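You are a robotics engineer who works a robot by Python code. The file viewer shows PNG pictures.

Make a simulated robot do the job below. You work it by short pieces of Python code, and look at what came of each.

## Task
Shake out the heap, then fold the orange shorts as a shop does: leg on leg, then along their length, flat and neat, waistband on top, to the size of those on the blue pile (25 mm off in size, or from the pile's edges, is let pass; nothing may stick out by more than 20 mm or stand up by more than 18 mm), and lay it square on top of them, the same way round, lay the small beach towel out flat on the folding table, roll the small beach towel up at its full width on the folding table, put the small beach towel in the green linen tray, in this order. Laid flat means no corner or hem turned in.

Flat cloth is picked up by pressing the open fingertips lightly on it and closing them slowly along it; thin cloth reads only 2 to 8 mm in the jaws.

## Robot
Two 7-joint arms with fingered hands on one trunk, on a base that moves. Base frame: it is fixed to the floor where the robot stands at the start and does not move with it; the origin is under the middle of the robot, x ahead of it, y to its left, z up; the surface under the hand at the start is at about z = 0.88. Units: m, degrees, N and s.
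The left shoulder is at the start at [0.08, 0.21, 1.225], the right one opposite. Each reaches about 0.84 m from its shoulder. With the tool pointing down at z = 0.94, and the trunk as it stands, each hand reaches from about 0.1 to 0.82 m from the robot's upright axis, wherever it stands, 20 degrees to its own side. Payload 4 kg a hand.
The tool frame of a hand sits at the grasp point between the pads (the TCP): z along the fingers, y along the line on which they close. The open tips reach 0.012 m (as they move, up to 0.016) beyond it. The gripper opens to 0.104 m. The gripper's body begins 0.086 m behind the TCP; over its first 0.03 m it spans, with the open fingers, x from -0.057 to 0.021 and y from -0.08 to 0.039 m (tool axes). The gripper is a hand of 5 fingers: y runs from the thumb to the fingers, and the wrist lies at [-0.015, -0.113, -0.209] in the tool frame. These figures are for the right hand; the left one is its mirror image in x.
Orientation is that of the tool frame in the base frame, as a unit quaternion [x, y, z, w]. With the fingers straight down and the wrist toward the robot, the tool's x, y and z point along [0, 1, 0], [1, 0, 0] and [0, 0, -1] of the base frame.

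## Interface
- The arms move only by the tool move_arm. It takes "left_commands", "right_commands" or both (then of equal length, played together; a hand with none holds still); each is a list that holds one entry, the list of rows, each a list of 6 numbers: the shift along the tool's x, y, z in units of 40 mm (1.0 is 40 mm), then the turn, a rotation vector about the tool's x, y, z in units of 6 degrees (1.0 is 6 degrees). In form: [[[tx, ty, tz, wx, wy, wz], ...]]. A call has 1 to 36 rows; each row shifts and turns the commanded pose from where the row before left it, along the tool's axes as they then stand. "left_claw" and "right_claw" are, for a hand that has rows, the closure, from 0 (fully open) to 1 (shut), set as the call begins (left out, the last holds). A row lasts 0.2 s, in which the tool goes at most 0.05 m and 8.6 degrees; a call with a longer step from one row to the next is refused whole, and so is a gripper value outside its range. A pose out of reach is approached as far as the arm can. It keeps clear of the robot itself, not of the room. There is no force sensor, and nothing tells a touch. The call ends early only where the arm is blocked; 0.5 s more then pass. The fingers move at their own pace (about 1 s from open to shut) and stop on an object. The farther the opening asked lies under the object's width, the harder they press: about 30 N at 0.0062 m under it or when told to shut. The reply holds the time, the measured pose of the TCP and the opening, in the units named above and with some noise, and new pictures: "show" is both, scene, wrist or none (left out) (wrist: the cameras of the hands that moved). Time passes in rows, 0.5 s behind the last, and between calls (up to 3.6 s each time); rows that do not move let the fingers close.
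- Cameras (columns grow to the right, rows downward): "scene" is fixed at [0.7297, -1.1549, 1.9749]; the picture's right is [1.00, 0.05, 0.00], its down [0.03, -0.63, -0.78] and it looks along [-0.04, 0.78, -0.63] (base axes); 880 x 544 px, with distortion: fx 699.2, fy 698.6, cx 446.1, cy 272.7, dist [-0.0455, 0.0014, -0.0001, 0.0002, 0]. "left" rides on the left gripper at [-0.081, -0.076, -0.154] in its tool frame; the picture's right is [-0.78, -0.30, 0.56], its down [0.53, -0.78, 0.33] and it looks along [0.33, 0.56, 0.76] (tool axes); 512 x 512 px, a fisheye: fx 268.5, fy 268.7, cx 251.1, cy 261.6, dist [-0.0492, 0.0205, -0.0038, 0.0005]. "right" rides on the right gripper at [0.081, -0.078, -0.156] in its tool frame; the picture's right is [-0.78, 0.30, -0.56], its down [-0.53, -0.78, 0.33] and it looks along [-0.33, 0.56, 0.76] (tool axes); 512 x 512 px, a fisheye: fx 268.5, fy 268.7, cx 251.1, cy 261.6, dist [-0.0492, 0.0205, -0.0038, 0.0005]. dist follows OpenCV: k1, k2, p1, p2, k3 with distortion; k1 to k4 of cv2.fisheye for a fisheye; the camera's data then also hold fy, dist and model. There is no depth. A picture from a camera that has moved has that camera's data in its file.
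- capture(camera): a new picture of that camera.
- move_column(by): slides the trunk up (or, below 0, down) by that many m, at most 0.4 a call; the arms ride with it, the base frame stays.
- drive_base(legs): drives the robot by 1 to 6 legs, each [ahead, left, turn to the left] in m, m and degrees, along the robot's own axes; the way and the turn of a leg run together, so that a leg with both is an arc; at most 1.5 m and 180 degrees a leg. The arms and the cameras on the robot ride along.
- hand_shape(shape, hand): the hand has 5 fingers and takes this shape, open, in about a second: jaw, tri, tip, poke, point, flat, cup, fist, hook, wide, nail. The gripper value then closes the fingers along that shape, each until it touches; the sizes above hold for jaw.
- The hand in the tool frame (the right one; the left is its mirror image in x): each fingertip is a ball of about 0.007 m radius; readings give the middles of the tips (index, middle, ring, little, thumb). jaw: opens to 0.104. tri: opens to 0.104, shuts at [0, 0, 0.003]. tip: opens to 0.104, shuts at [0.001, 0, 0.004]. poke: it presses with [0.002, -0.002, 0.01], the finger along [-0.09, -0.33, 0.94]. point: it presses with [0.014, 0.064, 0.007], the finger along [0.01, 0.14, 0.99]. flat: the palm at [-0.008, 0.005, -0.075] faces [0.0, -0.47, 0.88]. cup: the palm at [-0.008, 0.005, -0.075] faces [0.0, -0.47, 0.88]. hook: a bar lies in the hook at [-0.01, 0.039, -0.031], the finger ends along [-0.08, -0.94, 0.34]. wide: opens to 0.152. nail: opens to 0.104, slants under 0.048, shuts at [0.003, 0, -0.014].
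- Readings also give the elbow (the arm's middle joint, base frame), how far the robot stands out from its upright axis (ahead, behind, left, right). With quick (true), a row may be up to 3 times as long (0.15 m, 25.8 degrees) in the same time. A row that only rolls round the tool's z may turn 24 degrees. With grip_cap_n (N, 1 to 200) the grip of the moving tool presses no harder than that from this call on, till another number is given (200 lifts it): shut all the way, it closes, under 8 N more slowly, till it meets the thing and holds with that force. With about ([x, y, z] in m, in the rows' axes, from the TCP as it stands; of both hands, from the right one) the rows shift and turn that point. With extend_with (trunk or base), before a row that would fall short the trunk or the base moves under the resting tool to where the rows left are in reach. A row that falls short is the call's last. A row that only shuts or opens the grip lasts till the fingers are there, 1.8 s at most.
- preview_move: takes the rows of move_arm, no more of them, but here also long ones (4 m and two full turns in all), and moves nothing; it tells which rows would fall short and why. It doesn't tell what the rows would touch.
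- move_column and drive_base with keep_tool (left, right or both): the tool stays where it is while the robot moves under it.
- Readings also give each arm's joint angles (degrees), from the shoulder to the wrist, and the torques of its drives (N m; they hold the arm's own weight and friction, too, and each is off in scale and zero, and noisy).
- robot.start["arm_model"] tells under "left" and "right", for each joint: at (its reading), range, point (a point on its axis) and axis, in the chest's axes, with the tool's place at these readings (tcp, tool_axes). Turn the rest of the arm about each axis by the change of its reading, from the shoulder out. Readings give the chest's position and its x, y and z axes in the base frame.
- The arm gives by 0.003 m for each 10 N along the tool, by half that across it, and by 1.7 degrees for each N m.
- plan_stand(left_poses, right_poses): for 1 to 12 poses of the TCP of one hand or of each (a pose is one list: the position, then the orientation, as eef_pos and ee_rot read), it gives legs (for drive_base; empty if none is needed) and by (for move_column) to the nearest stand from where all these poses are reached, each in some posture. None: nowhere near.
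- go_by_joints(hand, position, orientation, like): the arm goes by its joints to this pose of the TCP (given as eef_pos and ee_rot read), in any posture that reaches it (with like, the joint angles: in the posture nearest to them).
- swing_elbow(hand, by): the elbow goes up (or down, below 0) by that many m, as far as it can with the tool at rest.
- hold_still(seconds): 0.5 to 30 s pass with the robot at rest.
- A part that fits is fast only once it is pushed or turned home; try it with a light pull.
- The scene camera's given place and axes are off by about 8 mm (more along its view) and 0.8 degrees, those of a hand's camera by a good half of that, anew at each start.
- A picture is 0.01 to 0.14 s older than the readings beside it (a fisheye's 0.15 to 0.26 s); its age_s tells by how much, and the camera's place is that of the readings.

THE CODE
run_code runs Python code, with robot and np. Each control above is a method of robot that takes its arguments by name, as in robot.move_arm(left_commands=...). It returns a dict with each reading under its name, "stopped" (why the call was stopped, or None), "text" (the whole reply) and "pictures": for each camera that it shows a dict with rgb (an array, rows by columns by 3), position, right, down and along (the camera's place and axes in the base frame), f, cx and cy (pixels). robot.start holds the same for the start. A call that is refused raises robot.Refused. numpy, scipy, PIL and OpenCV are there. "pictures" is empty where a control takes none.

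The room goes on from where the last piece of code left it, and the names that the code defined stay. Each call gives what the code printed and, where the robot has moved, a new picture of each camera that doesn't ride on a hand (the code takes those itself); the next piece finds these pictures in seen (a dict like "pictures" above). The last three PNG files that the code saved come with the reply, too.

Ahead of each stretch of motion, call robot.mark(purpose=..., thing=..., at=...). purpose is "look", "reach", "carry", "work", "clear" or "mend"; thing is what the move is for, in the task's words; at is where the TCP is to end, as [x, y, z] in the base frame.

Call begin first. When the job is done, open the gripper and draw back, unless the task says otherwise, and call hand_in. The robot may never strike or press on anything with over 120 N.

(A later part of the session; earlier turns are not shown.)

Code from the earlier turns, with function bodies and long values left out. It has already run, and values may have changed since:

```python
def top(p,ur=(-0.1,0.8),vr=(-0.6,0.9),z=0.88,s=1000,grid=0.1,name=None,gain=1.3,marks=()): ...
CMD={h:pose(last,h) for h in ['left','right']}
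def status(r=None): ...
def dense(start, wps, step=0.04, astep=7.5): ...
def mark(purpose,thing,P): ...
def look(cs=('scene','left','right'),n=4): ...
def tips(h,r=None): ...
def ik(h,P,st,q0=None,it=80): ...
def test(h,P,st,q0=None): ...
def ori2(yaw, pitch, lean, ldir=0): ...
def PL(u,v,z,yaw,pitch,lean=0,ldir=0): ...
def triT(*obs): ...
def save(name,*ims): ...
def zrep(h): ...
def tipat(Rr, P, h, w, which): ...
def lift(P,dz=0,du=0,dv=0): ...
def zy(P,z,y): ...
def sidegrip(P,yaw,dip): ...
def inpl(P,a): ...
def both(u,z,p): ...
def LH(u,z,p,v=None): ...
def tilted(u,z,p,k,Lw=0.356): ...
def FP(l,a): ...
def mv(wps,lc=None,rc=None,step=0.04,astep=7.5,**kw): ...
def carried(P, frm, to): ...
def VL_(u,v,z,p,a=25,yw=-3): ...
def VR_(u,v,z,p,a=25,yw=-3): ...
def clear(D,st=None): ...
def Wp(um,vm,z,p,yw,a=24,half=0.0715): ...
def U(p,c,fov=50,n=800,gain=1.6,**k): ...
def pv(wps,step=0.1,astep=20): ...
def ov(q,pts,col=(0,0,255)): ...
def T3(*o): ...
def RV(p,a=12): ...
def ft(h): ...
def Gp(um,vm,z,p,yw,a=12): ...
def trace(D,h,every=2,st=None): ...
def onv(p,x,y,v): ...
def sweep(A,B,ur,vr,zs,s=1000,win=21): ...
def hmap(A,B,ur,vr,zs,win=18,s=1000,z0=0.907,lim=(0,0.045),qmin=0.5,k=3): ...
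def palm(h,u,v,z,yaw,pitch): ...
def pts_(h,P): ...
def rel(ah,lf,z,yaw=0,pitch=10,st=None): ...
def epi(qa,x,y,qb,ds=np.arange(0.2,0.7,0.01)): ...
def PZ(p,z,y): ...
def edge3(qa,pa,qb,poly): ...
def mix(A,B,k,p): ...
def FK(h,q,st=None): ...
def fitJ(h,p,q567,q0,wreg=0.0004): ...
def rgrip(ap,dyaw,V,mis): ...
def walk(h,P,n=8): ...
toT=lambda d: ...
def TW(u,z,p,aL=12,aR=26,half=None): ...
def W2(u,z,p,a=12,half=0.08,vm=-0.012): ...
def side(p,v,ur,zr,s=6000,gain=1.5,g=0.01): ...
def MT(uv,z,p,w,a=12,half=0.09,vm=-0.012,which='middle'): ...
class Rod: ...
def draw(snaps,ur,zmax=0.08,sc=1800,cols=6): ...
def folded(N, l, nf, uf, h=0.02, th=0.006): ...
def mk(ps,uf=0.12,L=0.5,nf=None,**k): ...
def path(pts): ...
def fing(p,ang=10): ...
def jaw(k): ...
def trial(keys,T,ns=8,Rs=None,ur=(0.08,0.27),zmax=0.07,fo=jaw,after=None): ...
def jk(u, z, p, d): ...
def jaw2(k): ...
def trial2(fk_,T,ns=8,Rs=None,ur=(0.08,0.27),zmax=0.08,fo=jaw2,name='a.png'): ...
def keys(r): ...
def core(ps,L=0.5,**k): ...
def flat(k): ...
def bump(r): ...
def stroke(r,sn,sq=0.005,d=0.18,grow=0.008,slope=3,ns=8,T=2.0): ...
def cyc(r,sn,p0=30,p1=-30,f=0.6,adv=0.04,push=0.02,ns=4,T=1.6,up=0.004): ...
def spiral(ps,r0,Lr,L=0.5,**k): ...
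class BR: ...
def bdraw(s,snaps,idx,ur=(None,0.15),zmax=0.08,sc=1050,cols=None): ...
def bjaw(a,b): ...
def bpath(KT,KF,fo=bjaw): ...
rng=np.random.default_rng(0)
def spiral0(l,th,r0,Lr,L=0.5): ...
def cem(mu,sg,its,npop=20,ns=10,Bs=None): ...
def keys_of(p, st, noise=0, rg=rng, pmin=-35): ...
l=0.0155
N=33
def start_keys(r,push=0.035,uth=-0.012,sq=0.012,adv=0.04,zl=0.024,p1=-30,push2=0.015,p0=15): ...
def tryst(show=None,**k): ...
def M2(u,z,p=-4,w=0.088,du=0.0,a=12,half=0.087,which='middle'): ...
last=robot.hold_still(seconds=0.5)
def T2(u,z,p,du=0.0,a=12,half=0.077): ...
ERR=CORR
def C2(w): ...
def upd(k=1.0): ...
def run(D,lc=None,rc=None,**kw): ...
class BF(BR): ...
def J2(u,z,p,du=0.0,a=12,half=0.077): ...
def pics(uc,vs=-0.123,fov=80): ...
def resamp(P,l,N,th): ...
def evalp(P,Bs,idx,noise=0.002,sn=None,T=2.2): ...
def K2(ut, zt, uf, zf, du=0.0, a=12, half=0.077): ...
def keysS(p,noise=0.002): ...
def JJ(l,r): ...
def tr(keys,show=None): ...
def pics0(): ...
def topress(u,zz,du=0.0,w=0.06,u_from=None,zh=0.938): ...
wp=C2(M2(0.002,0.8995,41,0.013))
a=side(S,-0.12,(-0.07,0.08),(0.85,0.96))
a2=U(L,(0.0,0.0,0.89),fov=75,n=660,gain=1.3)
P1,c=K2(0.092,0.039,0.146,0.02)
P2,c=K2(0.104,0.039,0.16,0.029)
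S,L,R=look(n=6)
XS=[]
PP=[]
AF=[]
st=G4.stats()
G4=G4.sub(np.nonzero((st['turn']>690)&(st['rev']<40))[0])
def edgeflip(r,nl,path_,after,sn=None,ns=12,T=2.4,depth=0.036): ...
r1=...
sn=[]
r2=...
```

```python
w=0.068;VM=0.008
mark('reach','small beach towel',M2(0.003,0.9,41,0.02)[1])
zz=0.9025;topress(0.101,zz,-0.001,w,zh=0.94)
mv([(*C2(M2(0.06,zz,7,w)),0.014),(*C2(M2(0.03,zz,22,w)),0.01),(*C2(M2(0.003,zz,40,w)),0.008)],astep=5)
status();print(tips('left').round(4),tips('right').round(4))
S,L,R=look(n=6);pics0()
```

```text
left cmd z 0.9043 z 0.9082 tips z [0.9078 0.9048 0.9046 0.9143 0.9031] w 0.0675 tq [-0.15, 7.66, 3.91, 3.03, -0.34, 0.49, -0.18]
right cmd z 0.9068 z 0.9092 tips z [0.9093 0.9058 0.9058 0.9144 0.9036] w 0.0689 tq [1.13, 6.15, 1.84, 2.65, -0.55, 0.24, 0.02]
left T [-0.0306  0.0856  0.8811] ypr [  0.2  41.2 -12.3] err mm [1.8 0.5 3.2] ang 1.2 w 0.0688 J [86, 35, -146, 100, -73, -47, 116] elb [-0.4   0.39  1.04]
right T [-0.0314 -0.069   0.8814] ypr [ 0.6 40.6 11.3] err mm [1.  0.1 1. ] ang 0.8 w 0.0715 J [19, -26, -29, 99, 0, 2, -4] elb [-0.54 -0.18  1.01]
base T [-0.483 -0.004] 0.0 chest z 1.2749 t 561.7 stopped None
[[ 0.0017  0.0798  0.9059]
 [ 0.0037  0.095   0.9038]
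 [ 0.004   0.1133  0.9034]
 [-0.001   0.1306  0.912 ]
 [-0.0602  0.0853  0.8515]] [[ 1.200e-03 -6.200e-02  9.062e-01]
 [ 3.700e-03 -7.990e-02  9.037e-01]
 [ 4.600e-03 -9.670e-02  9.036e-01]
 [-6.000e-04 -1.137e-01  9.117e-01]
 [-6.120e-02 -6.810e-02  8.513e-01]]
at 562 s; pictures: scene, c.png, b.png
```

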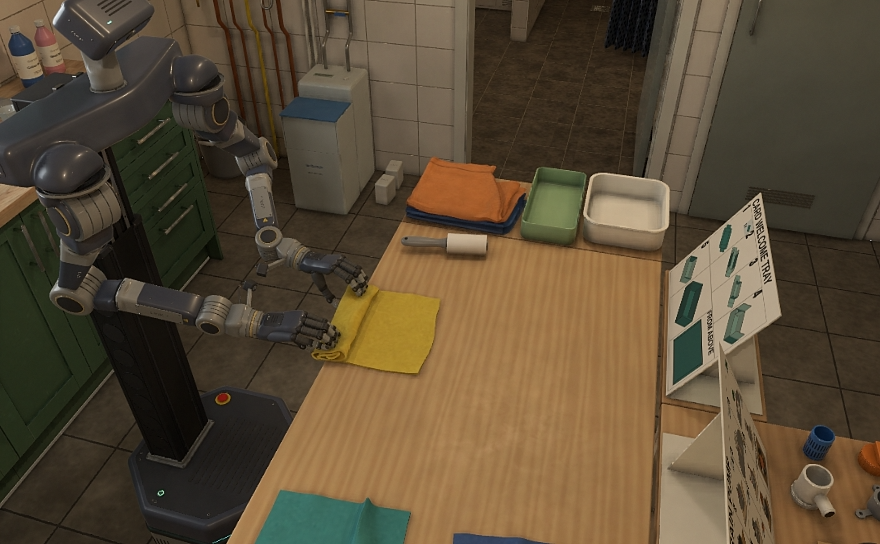

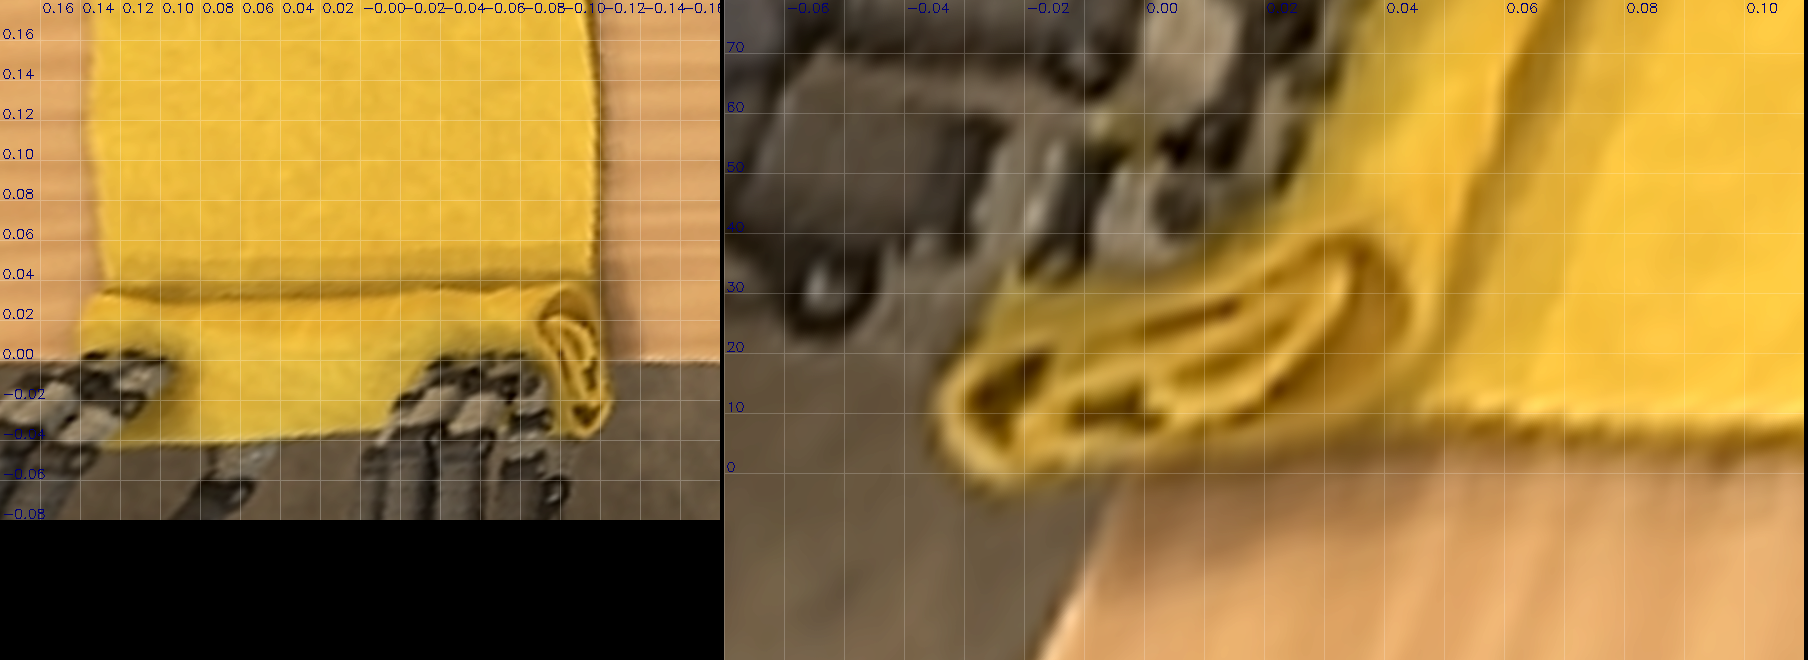

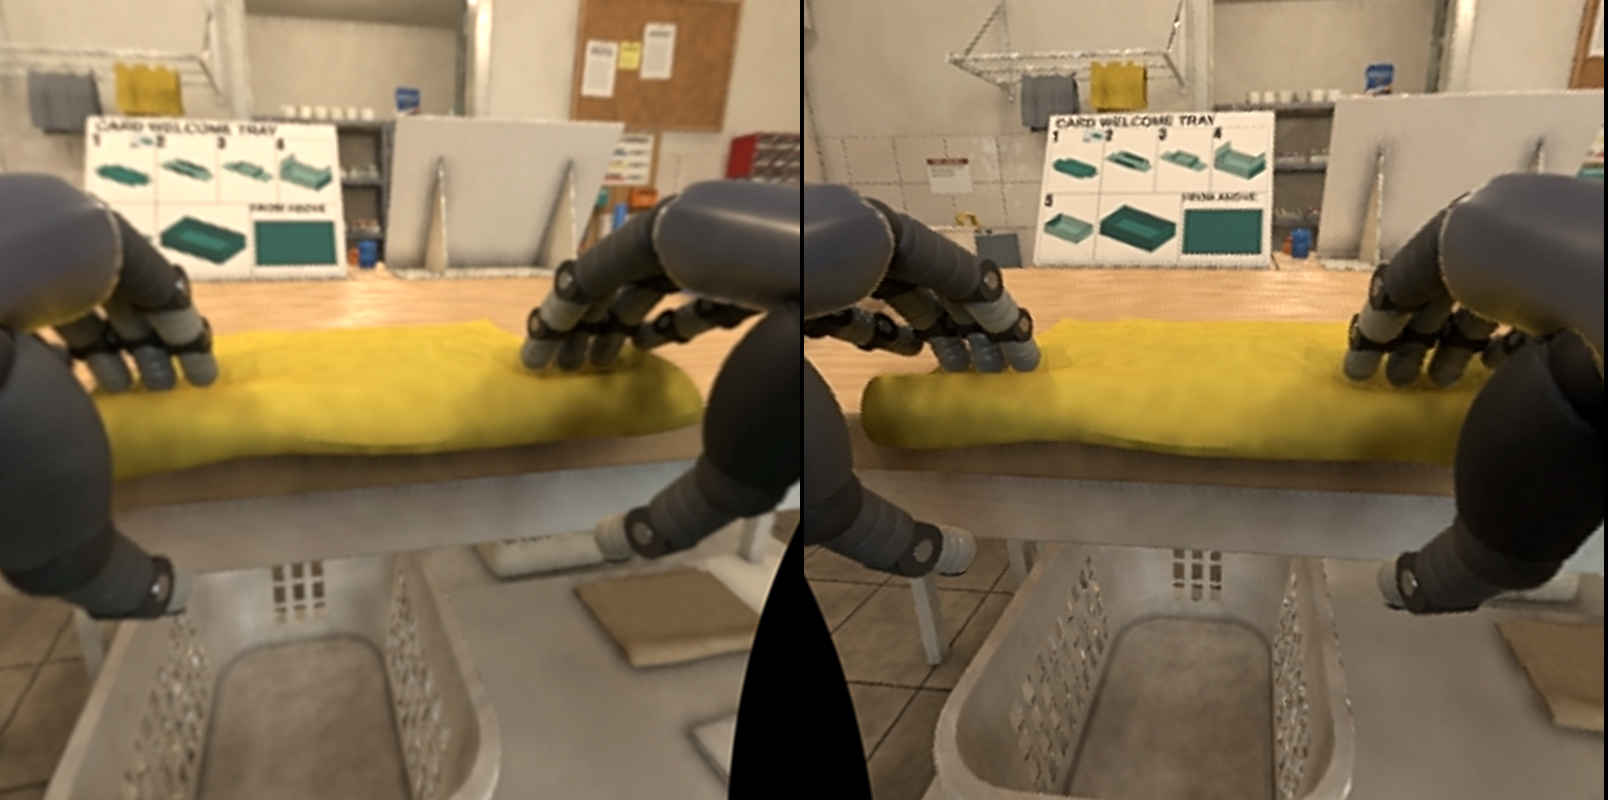

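```python
status()
print(tips('left'),tips('right'))
print(ERR)
pics0()
```

```text
left T [-0.0306  0.0856  0.8811] ypr [  0.2  41.2 -12.3] err mm [1.8 0.5 3.2] ang 1.2 w 0.0688 J [86, 35, -146, 100, -73, -47, 116] elb [-0.4   0.39  1.04]
right T [-0.0314 -0.069   0.8814] ypr [ 0.6 40.6 11.3] err mm [1.  0.1 1. ] ang 0.8 w 0.0715 J [19, -26, -29, 99, 0, 2, -4] elb [-0.54 -0.18  1.01]
base T [-0.483 -0.004] 0.0 chest z 1.2749 t 561.7 stopped None
[[ 0.00174806  0.07978745  0.90593324]
 [ 0.00370182  0.09502053  0.90379869]
 [ 0.0039938   0.1133322   0.90340214]
 [-0.00095757  0.13059728  0.91204396]
 [-0.06022943  0.08528645  0.85146159]] [[ 1.20374543e-03 -6.19646245e-02  9.06242171e-01]
 [ 3.67824194e-03 -7.99237803e-02  9.03735063e-01]
 [ 4.63119180e-03 -9.67218223e-02  9.03602130e-01]
 [-5.72510490e-04 -1.13701109e-01  9.11725879e-01]
 [-6.12412883e-02 -6.81460935e-02  8.51323893e-01]]
{'left': array([0.   , 0.   , 0.003]), 'right': array([0.    , 0.    , 0.0005])}
at 562 s; pictures: c.png, b.png
```

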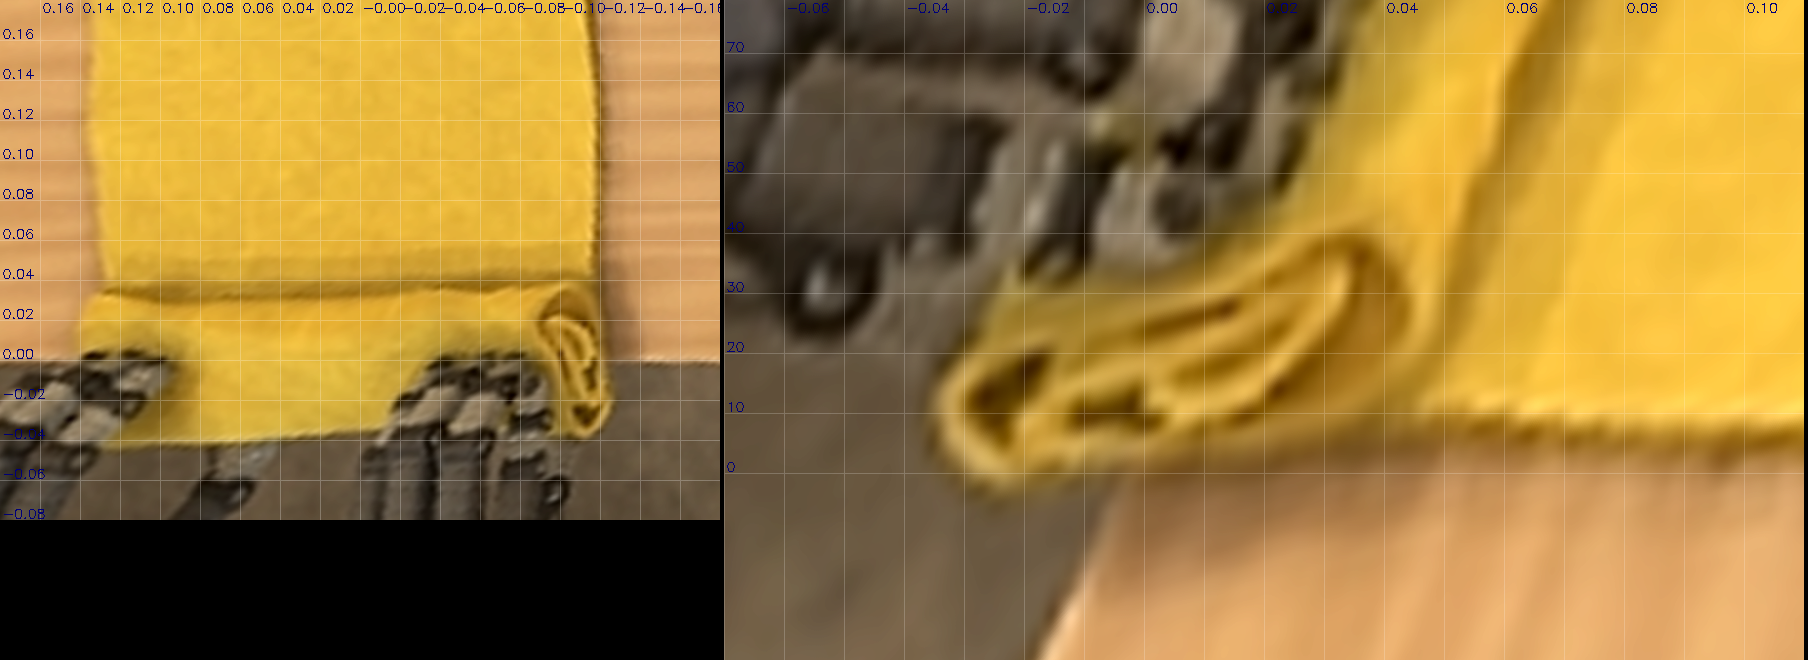

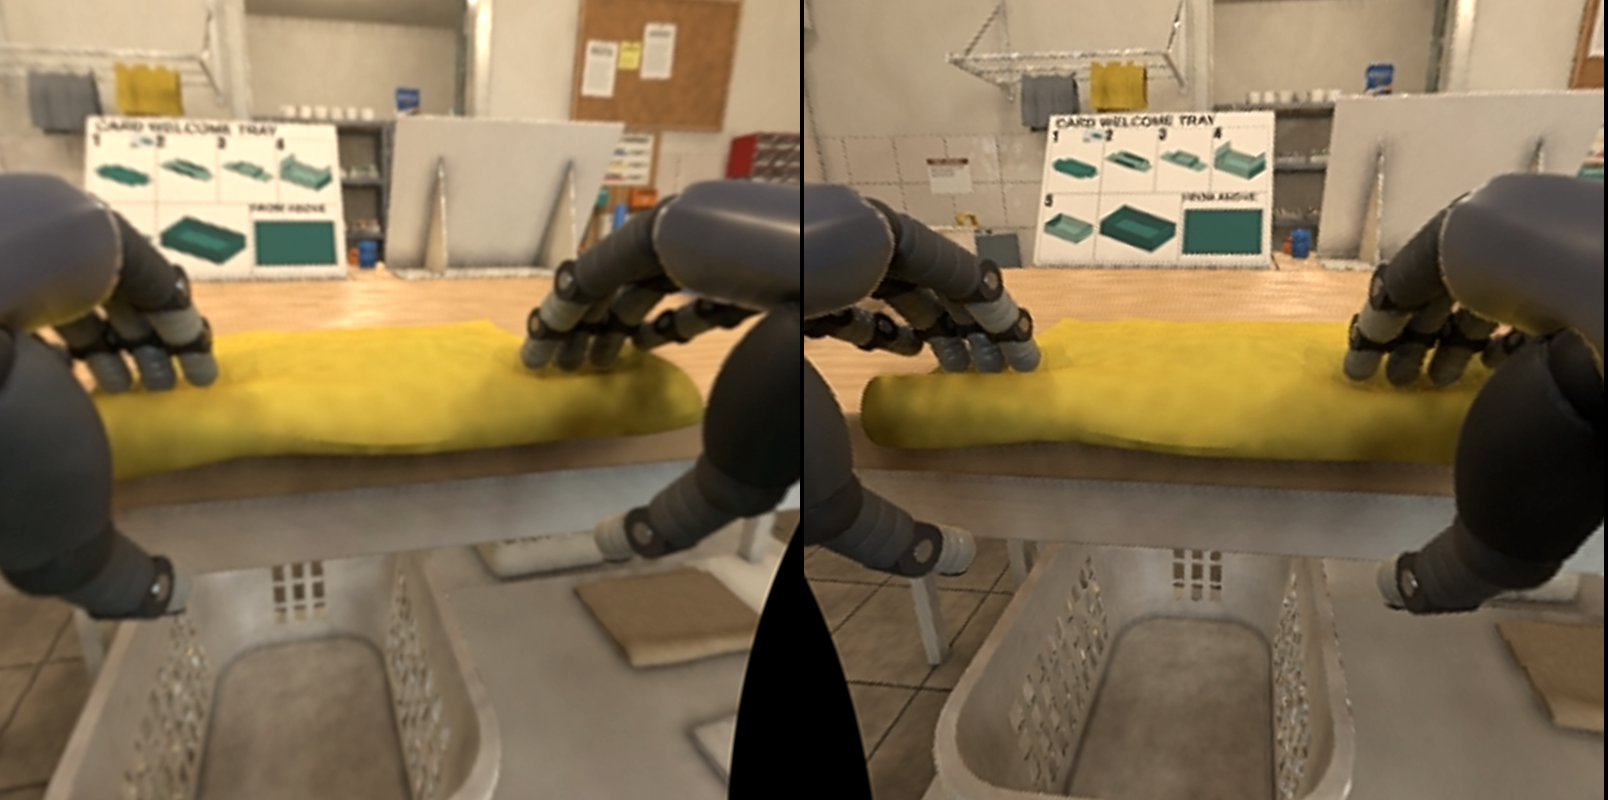

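```python
wp=C2(M2(0.003,0.9025,40,0.016))
mark('work','small beach towel',wp[1])
mv([(*wp,0.012),wp,wp],lc=0.87,rc=0.87)
status();zrep('left');zrep('right')
print(tips('left').round(4),tips('right').round(4))
S,L,R=look()
pics0()
```

```text
left T [-0.0101  0.0865  0.8995] ypr [  0.1  41.2 -12.3] err mm [2.4 1.4 4.9] ang 1.2 w 0.0173 J [84, 35, -140, 101, -68, -44, 110] elb [-0.39  0.39  1.04]
right T [-0.0118 -0.0698  0.8998] ypr [ 0.5 40.8 11.1] err mm [ 0.7 -0.8  2.7] ang 1.1 w 0.0159 J [24, -23, -33, 101, 0, -3, -4] elb [-0.53 -0.17  1.01]
base T [-0.483 -0.004] 0.0 chest z 1.275 t 563.2 stopped None
left cmd z 0.8946 z 0.8995 tips z [0.9084 0.9056 0.9036 0.9102 0.8953] w 0.0173 tq [0.3, 3.63, 1.39, 3.99, -0.08, 0.07, -0.17]
right cmd z 0.8971 z 0.8998 tips z [0.9064 0.9048 0.9031 0.9102 0.8939] w 0.0159 tq [-0.76, -1.05, 0.35, 2.48, -0.09, -0.24, 0.07]
[[ 0.0028  0.081   0.9084]
 [ 0.0058  0.0969  0.9056]
 [ 0.0061  0.1132  0.9036]
 [-0.0016  0.1312  0.9102]
 [-0.0147  0.0861  0.8953]] [[-0.0012 -0.063   0.9064]
 [ 0.0014 -0.0789  0.9048]
 [ 0.0022 -0.097   0.9031]
 [-0.006  -0.1143  0.9102]
 [-0.019  -0.0686  0.8939]]
at 564 s; pictures: scene, c.png, b.png
```

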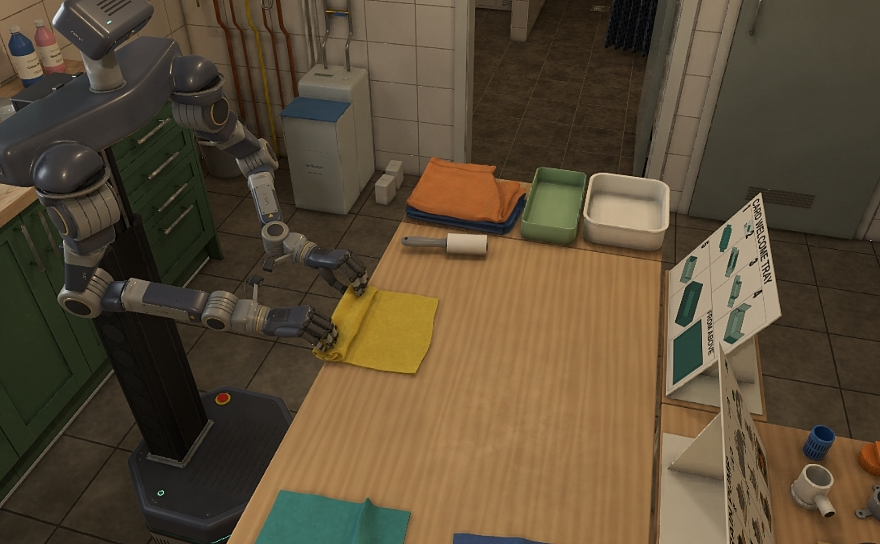

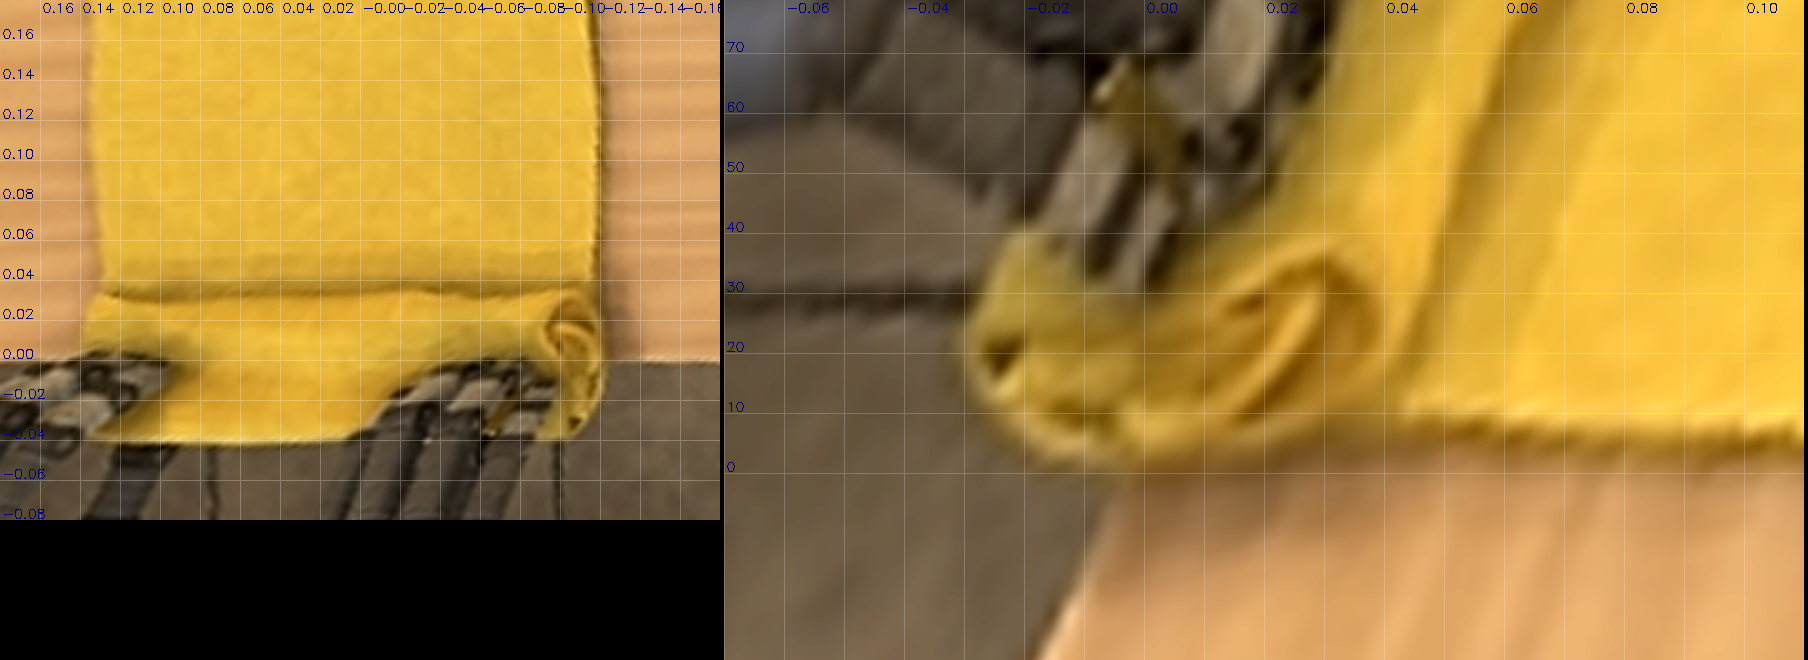

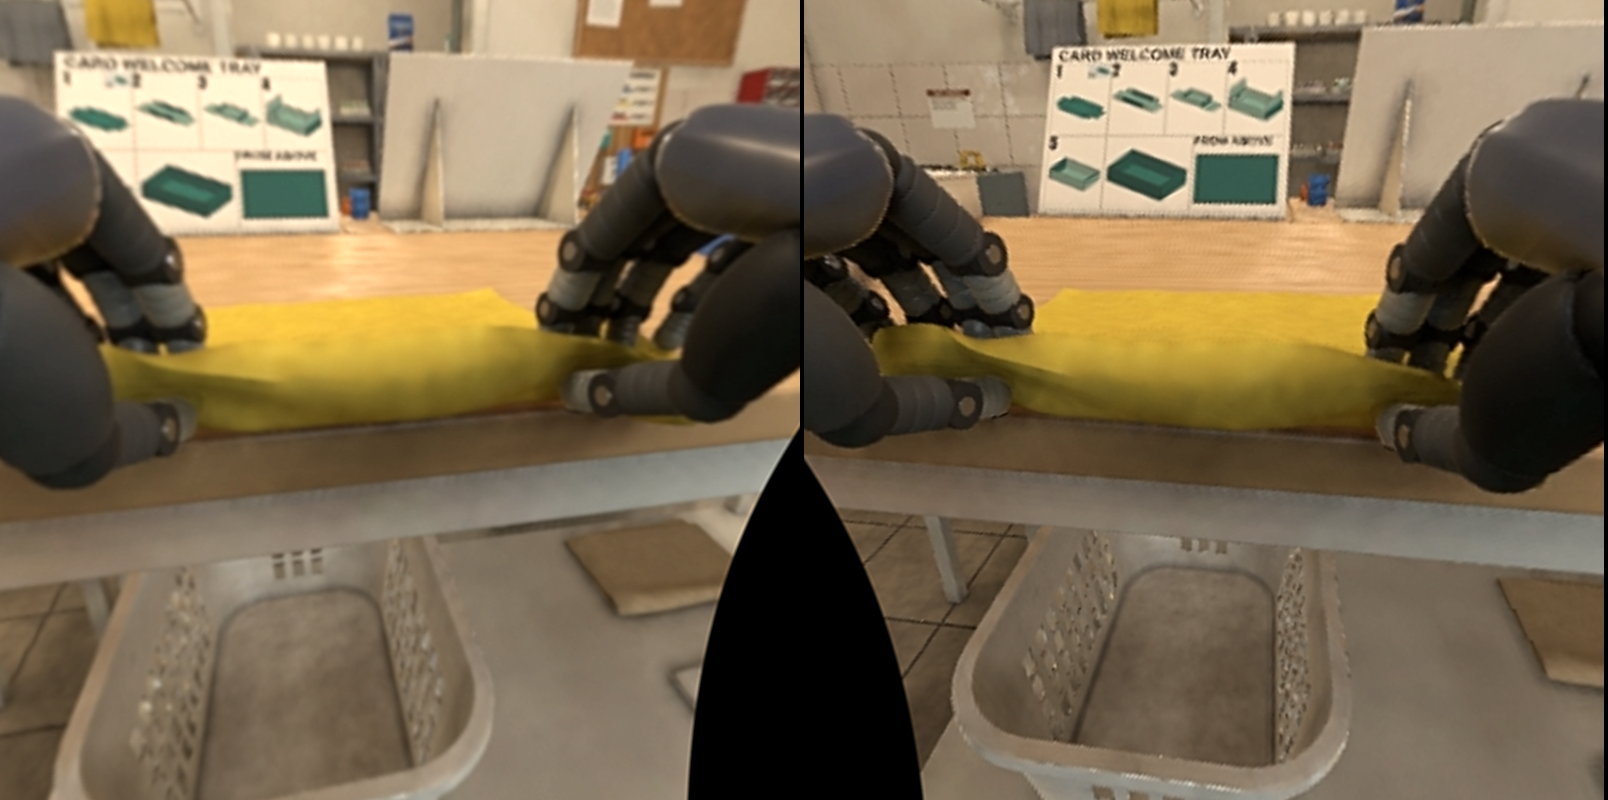

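```python
path=[(-0.003,0.029,33),(0.012,0.044,20),(0.038,0.05,0),(0.066,0.046,-20)]
W=[J2(*p) for p in path]
mark('work','small beach towel',W[-1][1])
mv(W,step=0.014,astep=7)
status()
S,L,R=look()
pics(0.04)
```

```text
left T [0.0697 0.0857 0.9291] ypr [  0.  -19.3 -12. ] err mm [ 2.5 -0.   1.9] ang 0.7 w 0.009 J [31, 63, -80, 77, 56, -73, 49] elb [-0.18  0.36  1.13]
right T [ 0.0694 -0.071   0.9283] ypr [  0.  -19.7  11.6] err mm [ 2.3 -1.3 -1.4] ang 0.5 w 0.0077 J [18, 47, -50, 75, 34, -86, 39] elb [-0.2  -0.29  1.06]
base T [-0.483 -0.004] 0.0 chest z 1.2747 t 566.2 stopped None
at 566 s; pictures: scene, c.png, b.png
```

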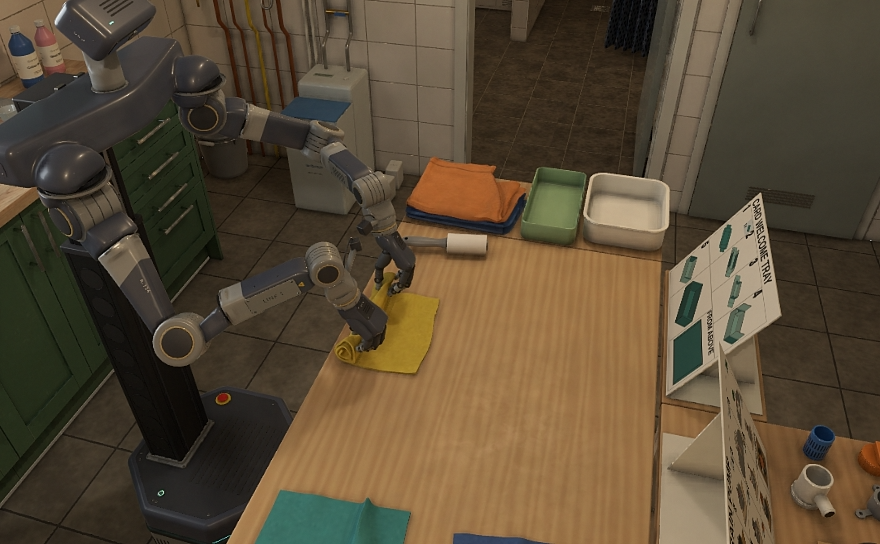

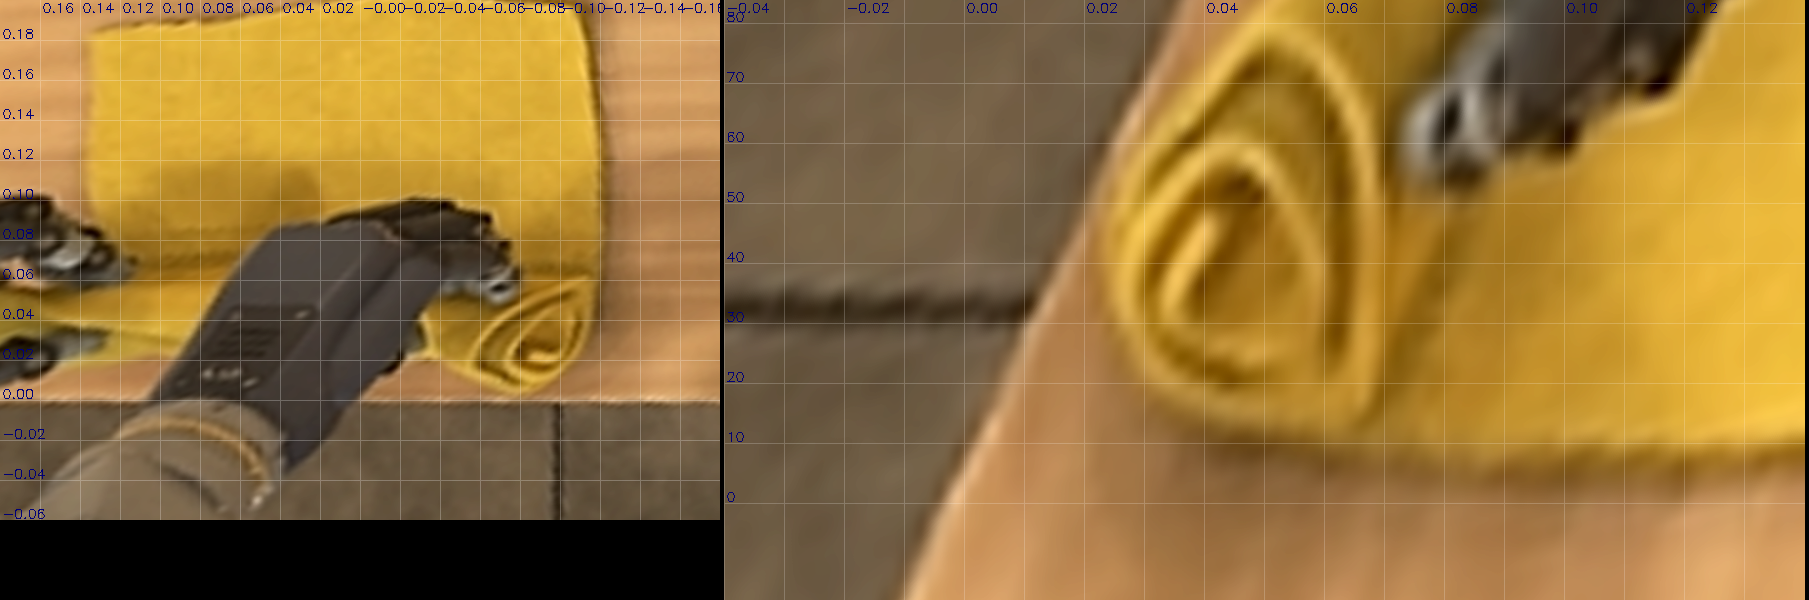

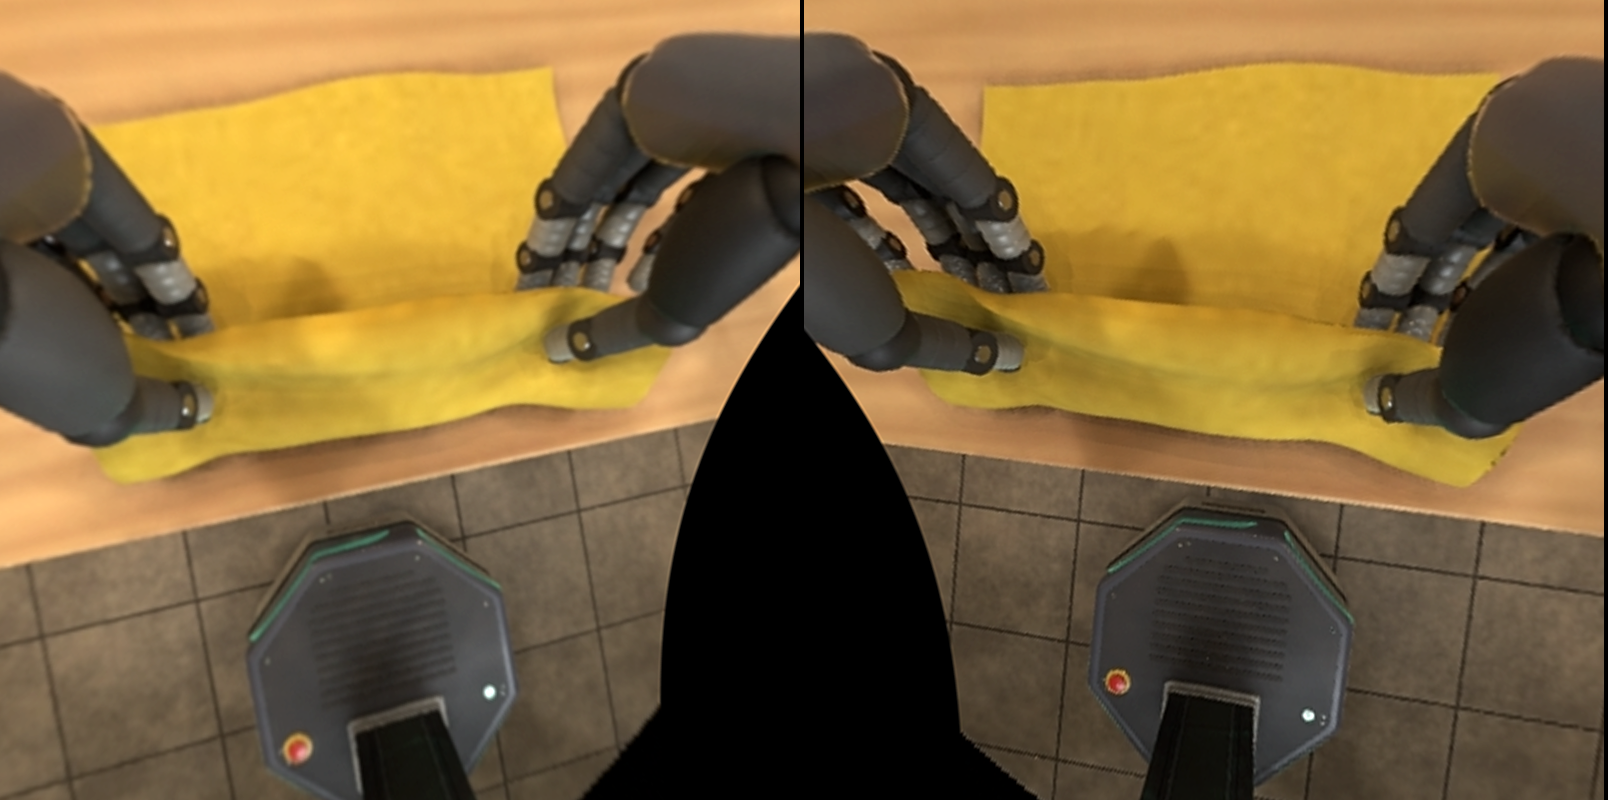

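```python
path=[(0.084,0.040,-30),(0.098,0.032,-36)]
W=[J2(*p) for p in path]
mark('work','small beach towel',W[-1][1])
print(clear(dense(CMD,W,0.014,7)) if 'clear' in globals() else '')
mv(W,step=0.014,astep=7)
status()
S,L,R=look()
pics(0.07)
print(tips('left').round(4),tips('right').round(4))
```

```text
left least table clearance (np.float64(0.148), 'w7', [0.12, 0.13, 1.07]) ik err 0.0001 end q [13, 69, -73, 41, 72, -79, 32]
right least table clearance (np.float64(0.15), 'w7', [0.12, -0.12, 1.08]) ik err 0.0001 end q [5, 61, -45, 40, 47, -87, 29]
None
left T [0.1016 0.0873 0.9169] ypr [ -0.4 -35.1 -12.6] err mm [1.6 1.6 4.1] ang 1.0 w 0.009 J [16, 69, -74, 45, 71, -79, 33] elb [-0.14  0.3   1.16]
right T [ 0.101  -0.0707  0.9137] ypr [ -0.4 -35.7  11.4] err mm [ 1.  -1.  -1.6] ang 0.6 w 0.0076 J [6, 60, -45, 42, 45, -88, 30] elb [-0.15 -0.25  1.11]
base T [-0.483 -0.004] 0.0 chest z 1.2744 t 567.8 stopped None
[[0.1106 0.0813 0.9083]
 [0.1072 0.0969 0.905 ]
 [0.1118 0.1134 0.9031]
 [0.1089 0.1319 0.915 ]
 [0.0871 0.0853 0.9231]] [[ 0.1062 -0.0637  0.9066]
 [ 0.1054 -0.0804  0.9037]
 [ 0.1029 -0.0983  0.905 ]
 [ 0.1067 -0.1153  0.9132]
 [ 0.0845 -0.0702  0.9207]]
at 568 s; pictures: scene, c.png, b.png
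```

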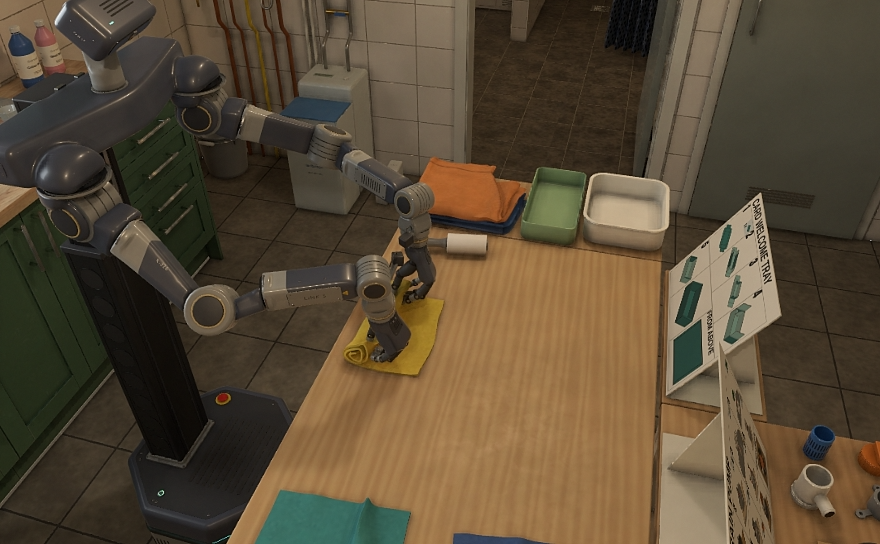

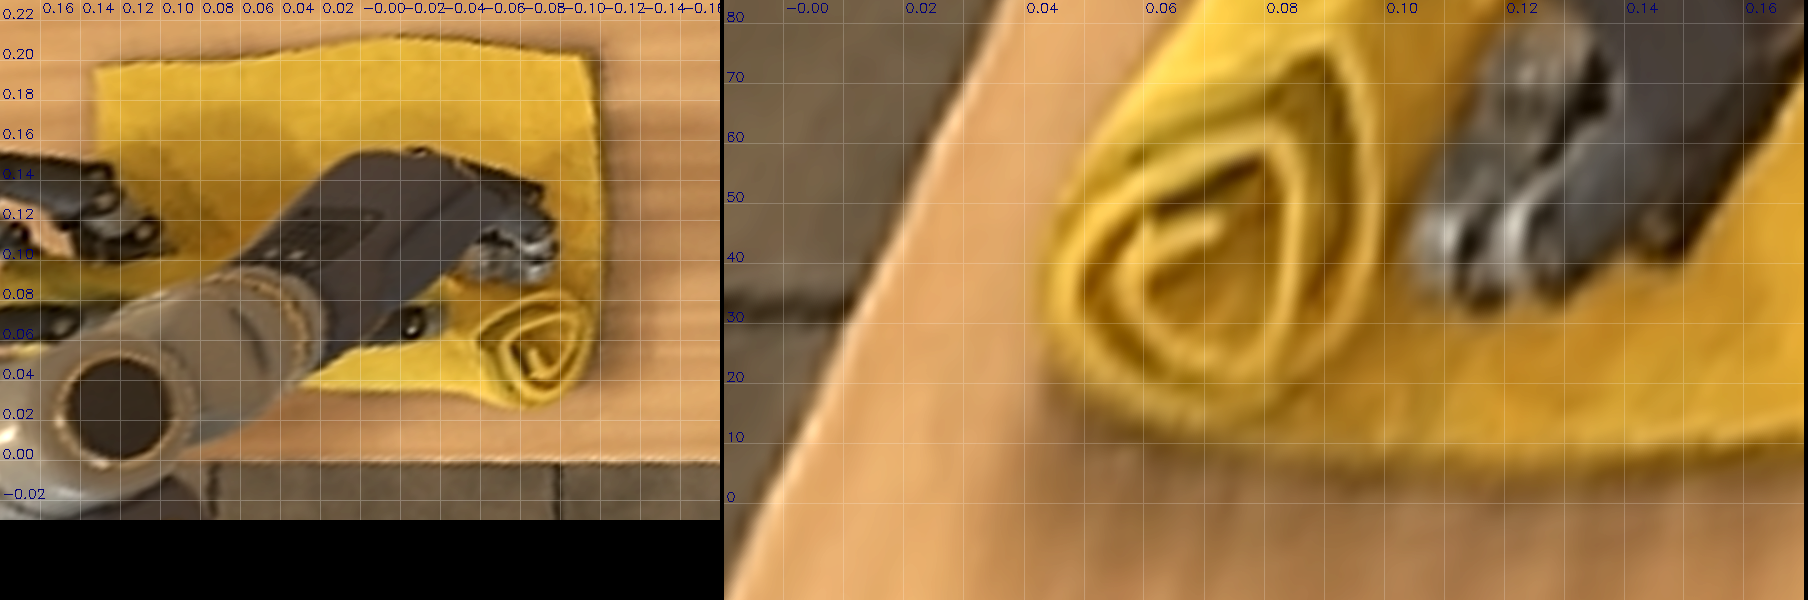

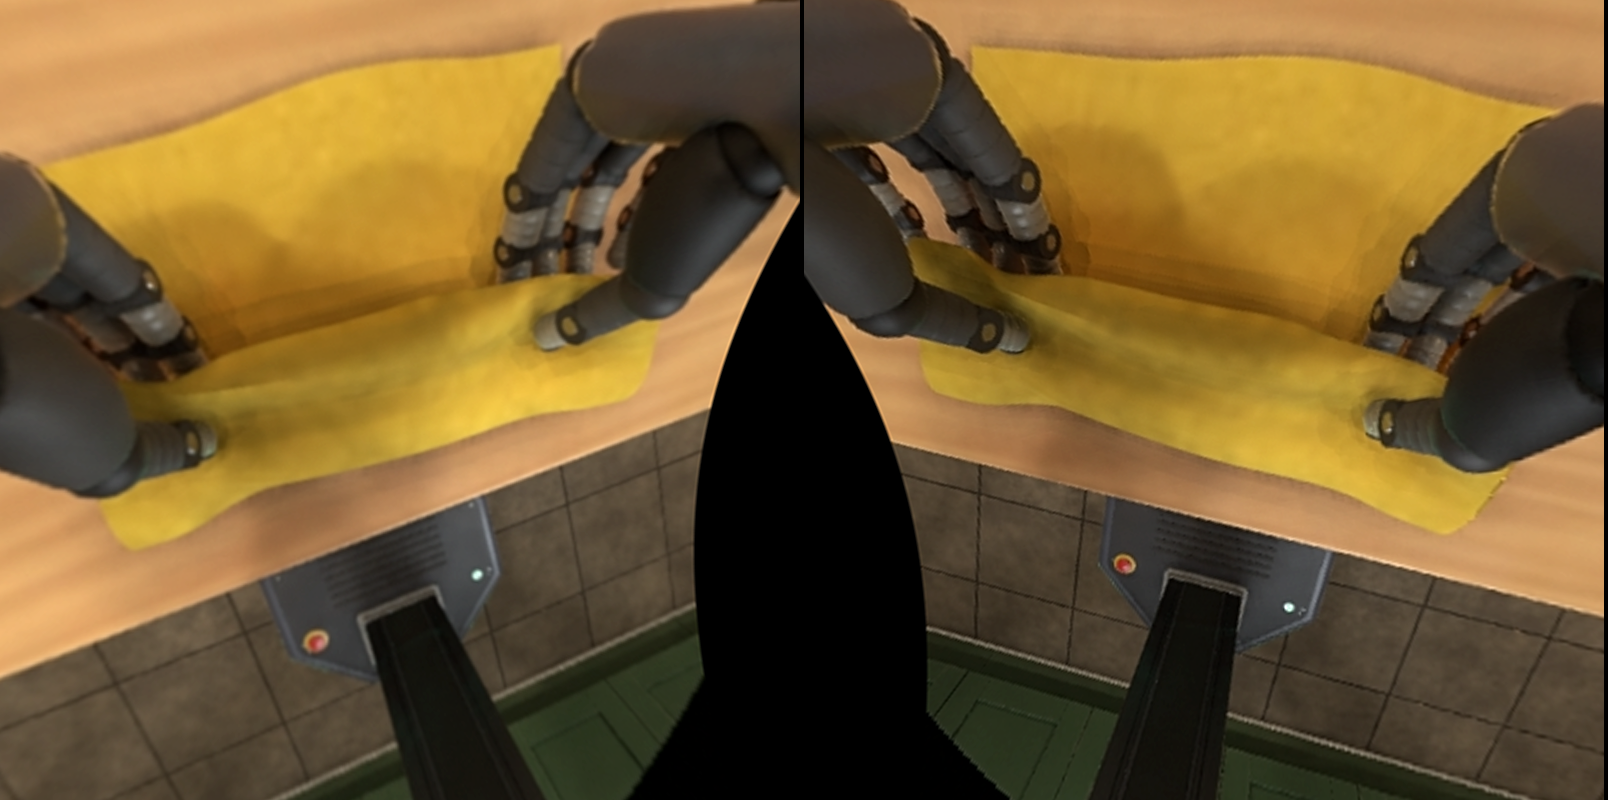

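```python
P1,c=K2(0.092,0.042,0.150,0.02); P2,c2=K2(0.108,0.042,0.166,0.03)
print(c,c2)
mark('work','small beach towel',P2[1])
mv([(*P1,0.02),(*P2,0.008)],lc=c,rc=c,astep=8.4)
status()
S,L,R=look()
pics(0.08)
print(tips('left').round(4),tips('right').round(4))
```

```text
0.5392134083727713 0.5662241442967058
left T [0.1383 0.0874 0.9221] ypr [ -0.1  -7.3 -12.3] err mm [0.7 2.4 3.8] ang 0.9 w 0.0483 J [28, 63, -80, 69, 50, -59, 47] elb [-0.17  0.35  1.13]
right T [ 0.1369 -0.068   0.9193] ypr [ 0.1 -7.8 11.6] err mm [-0.7  1.1 -1.5] ang 0.5 w 0.0472 J [16, 49, -51, 67, 30, -70, 37] elb [-0.19 -0.29  1.07]
base T [-0.483 -0.004] 0.0 chest z 1.2741 t 569.4 stopped None
[[0.17   0.0806 0.9161]
 [0.1678 0.0975 0.9119]
 [0.1692 0.1135 0.9109]
 [0.1712 0.1305 0.9208]
 [0.1059 0.087  0.9229]] [[ 0.1671 -0.0615  0.9126]
 [ 0.1669 -0.078   0.9092]
 [ 0.1674 -0.0951  0.9098]
 [ 0.1708 -0.1122  0.9176]
 [ 0.1049 -0.0677  0.9206]]
at 569 s; pictures: scene, c.png, b.png
```

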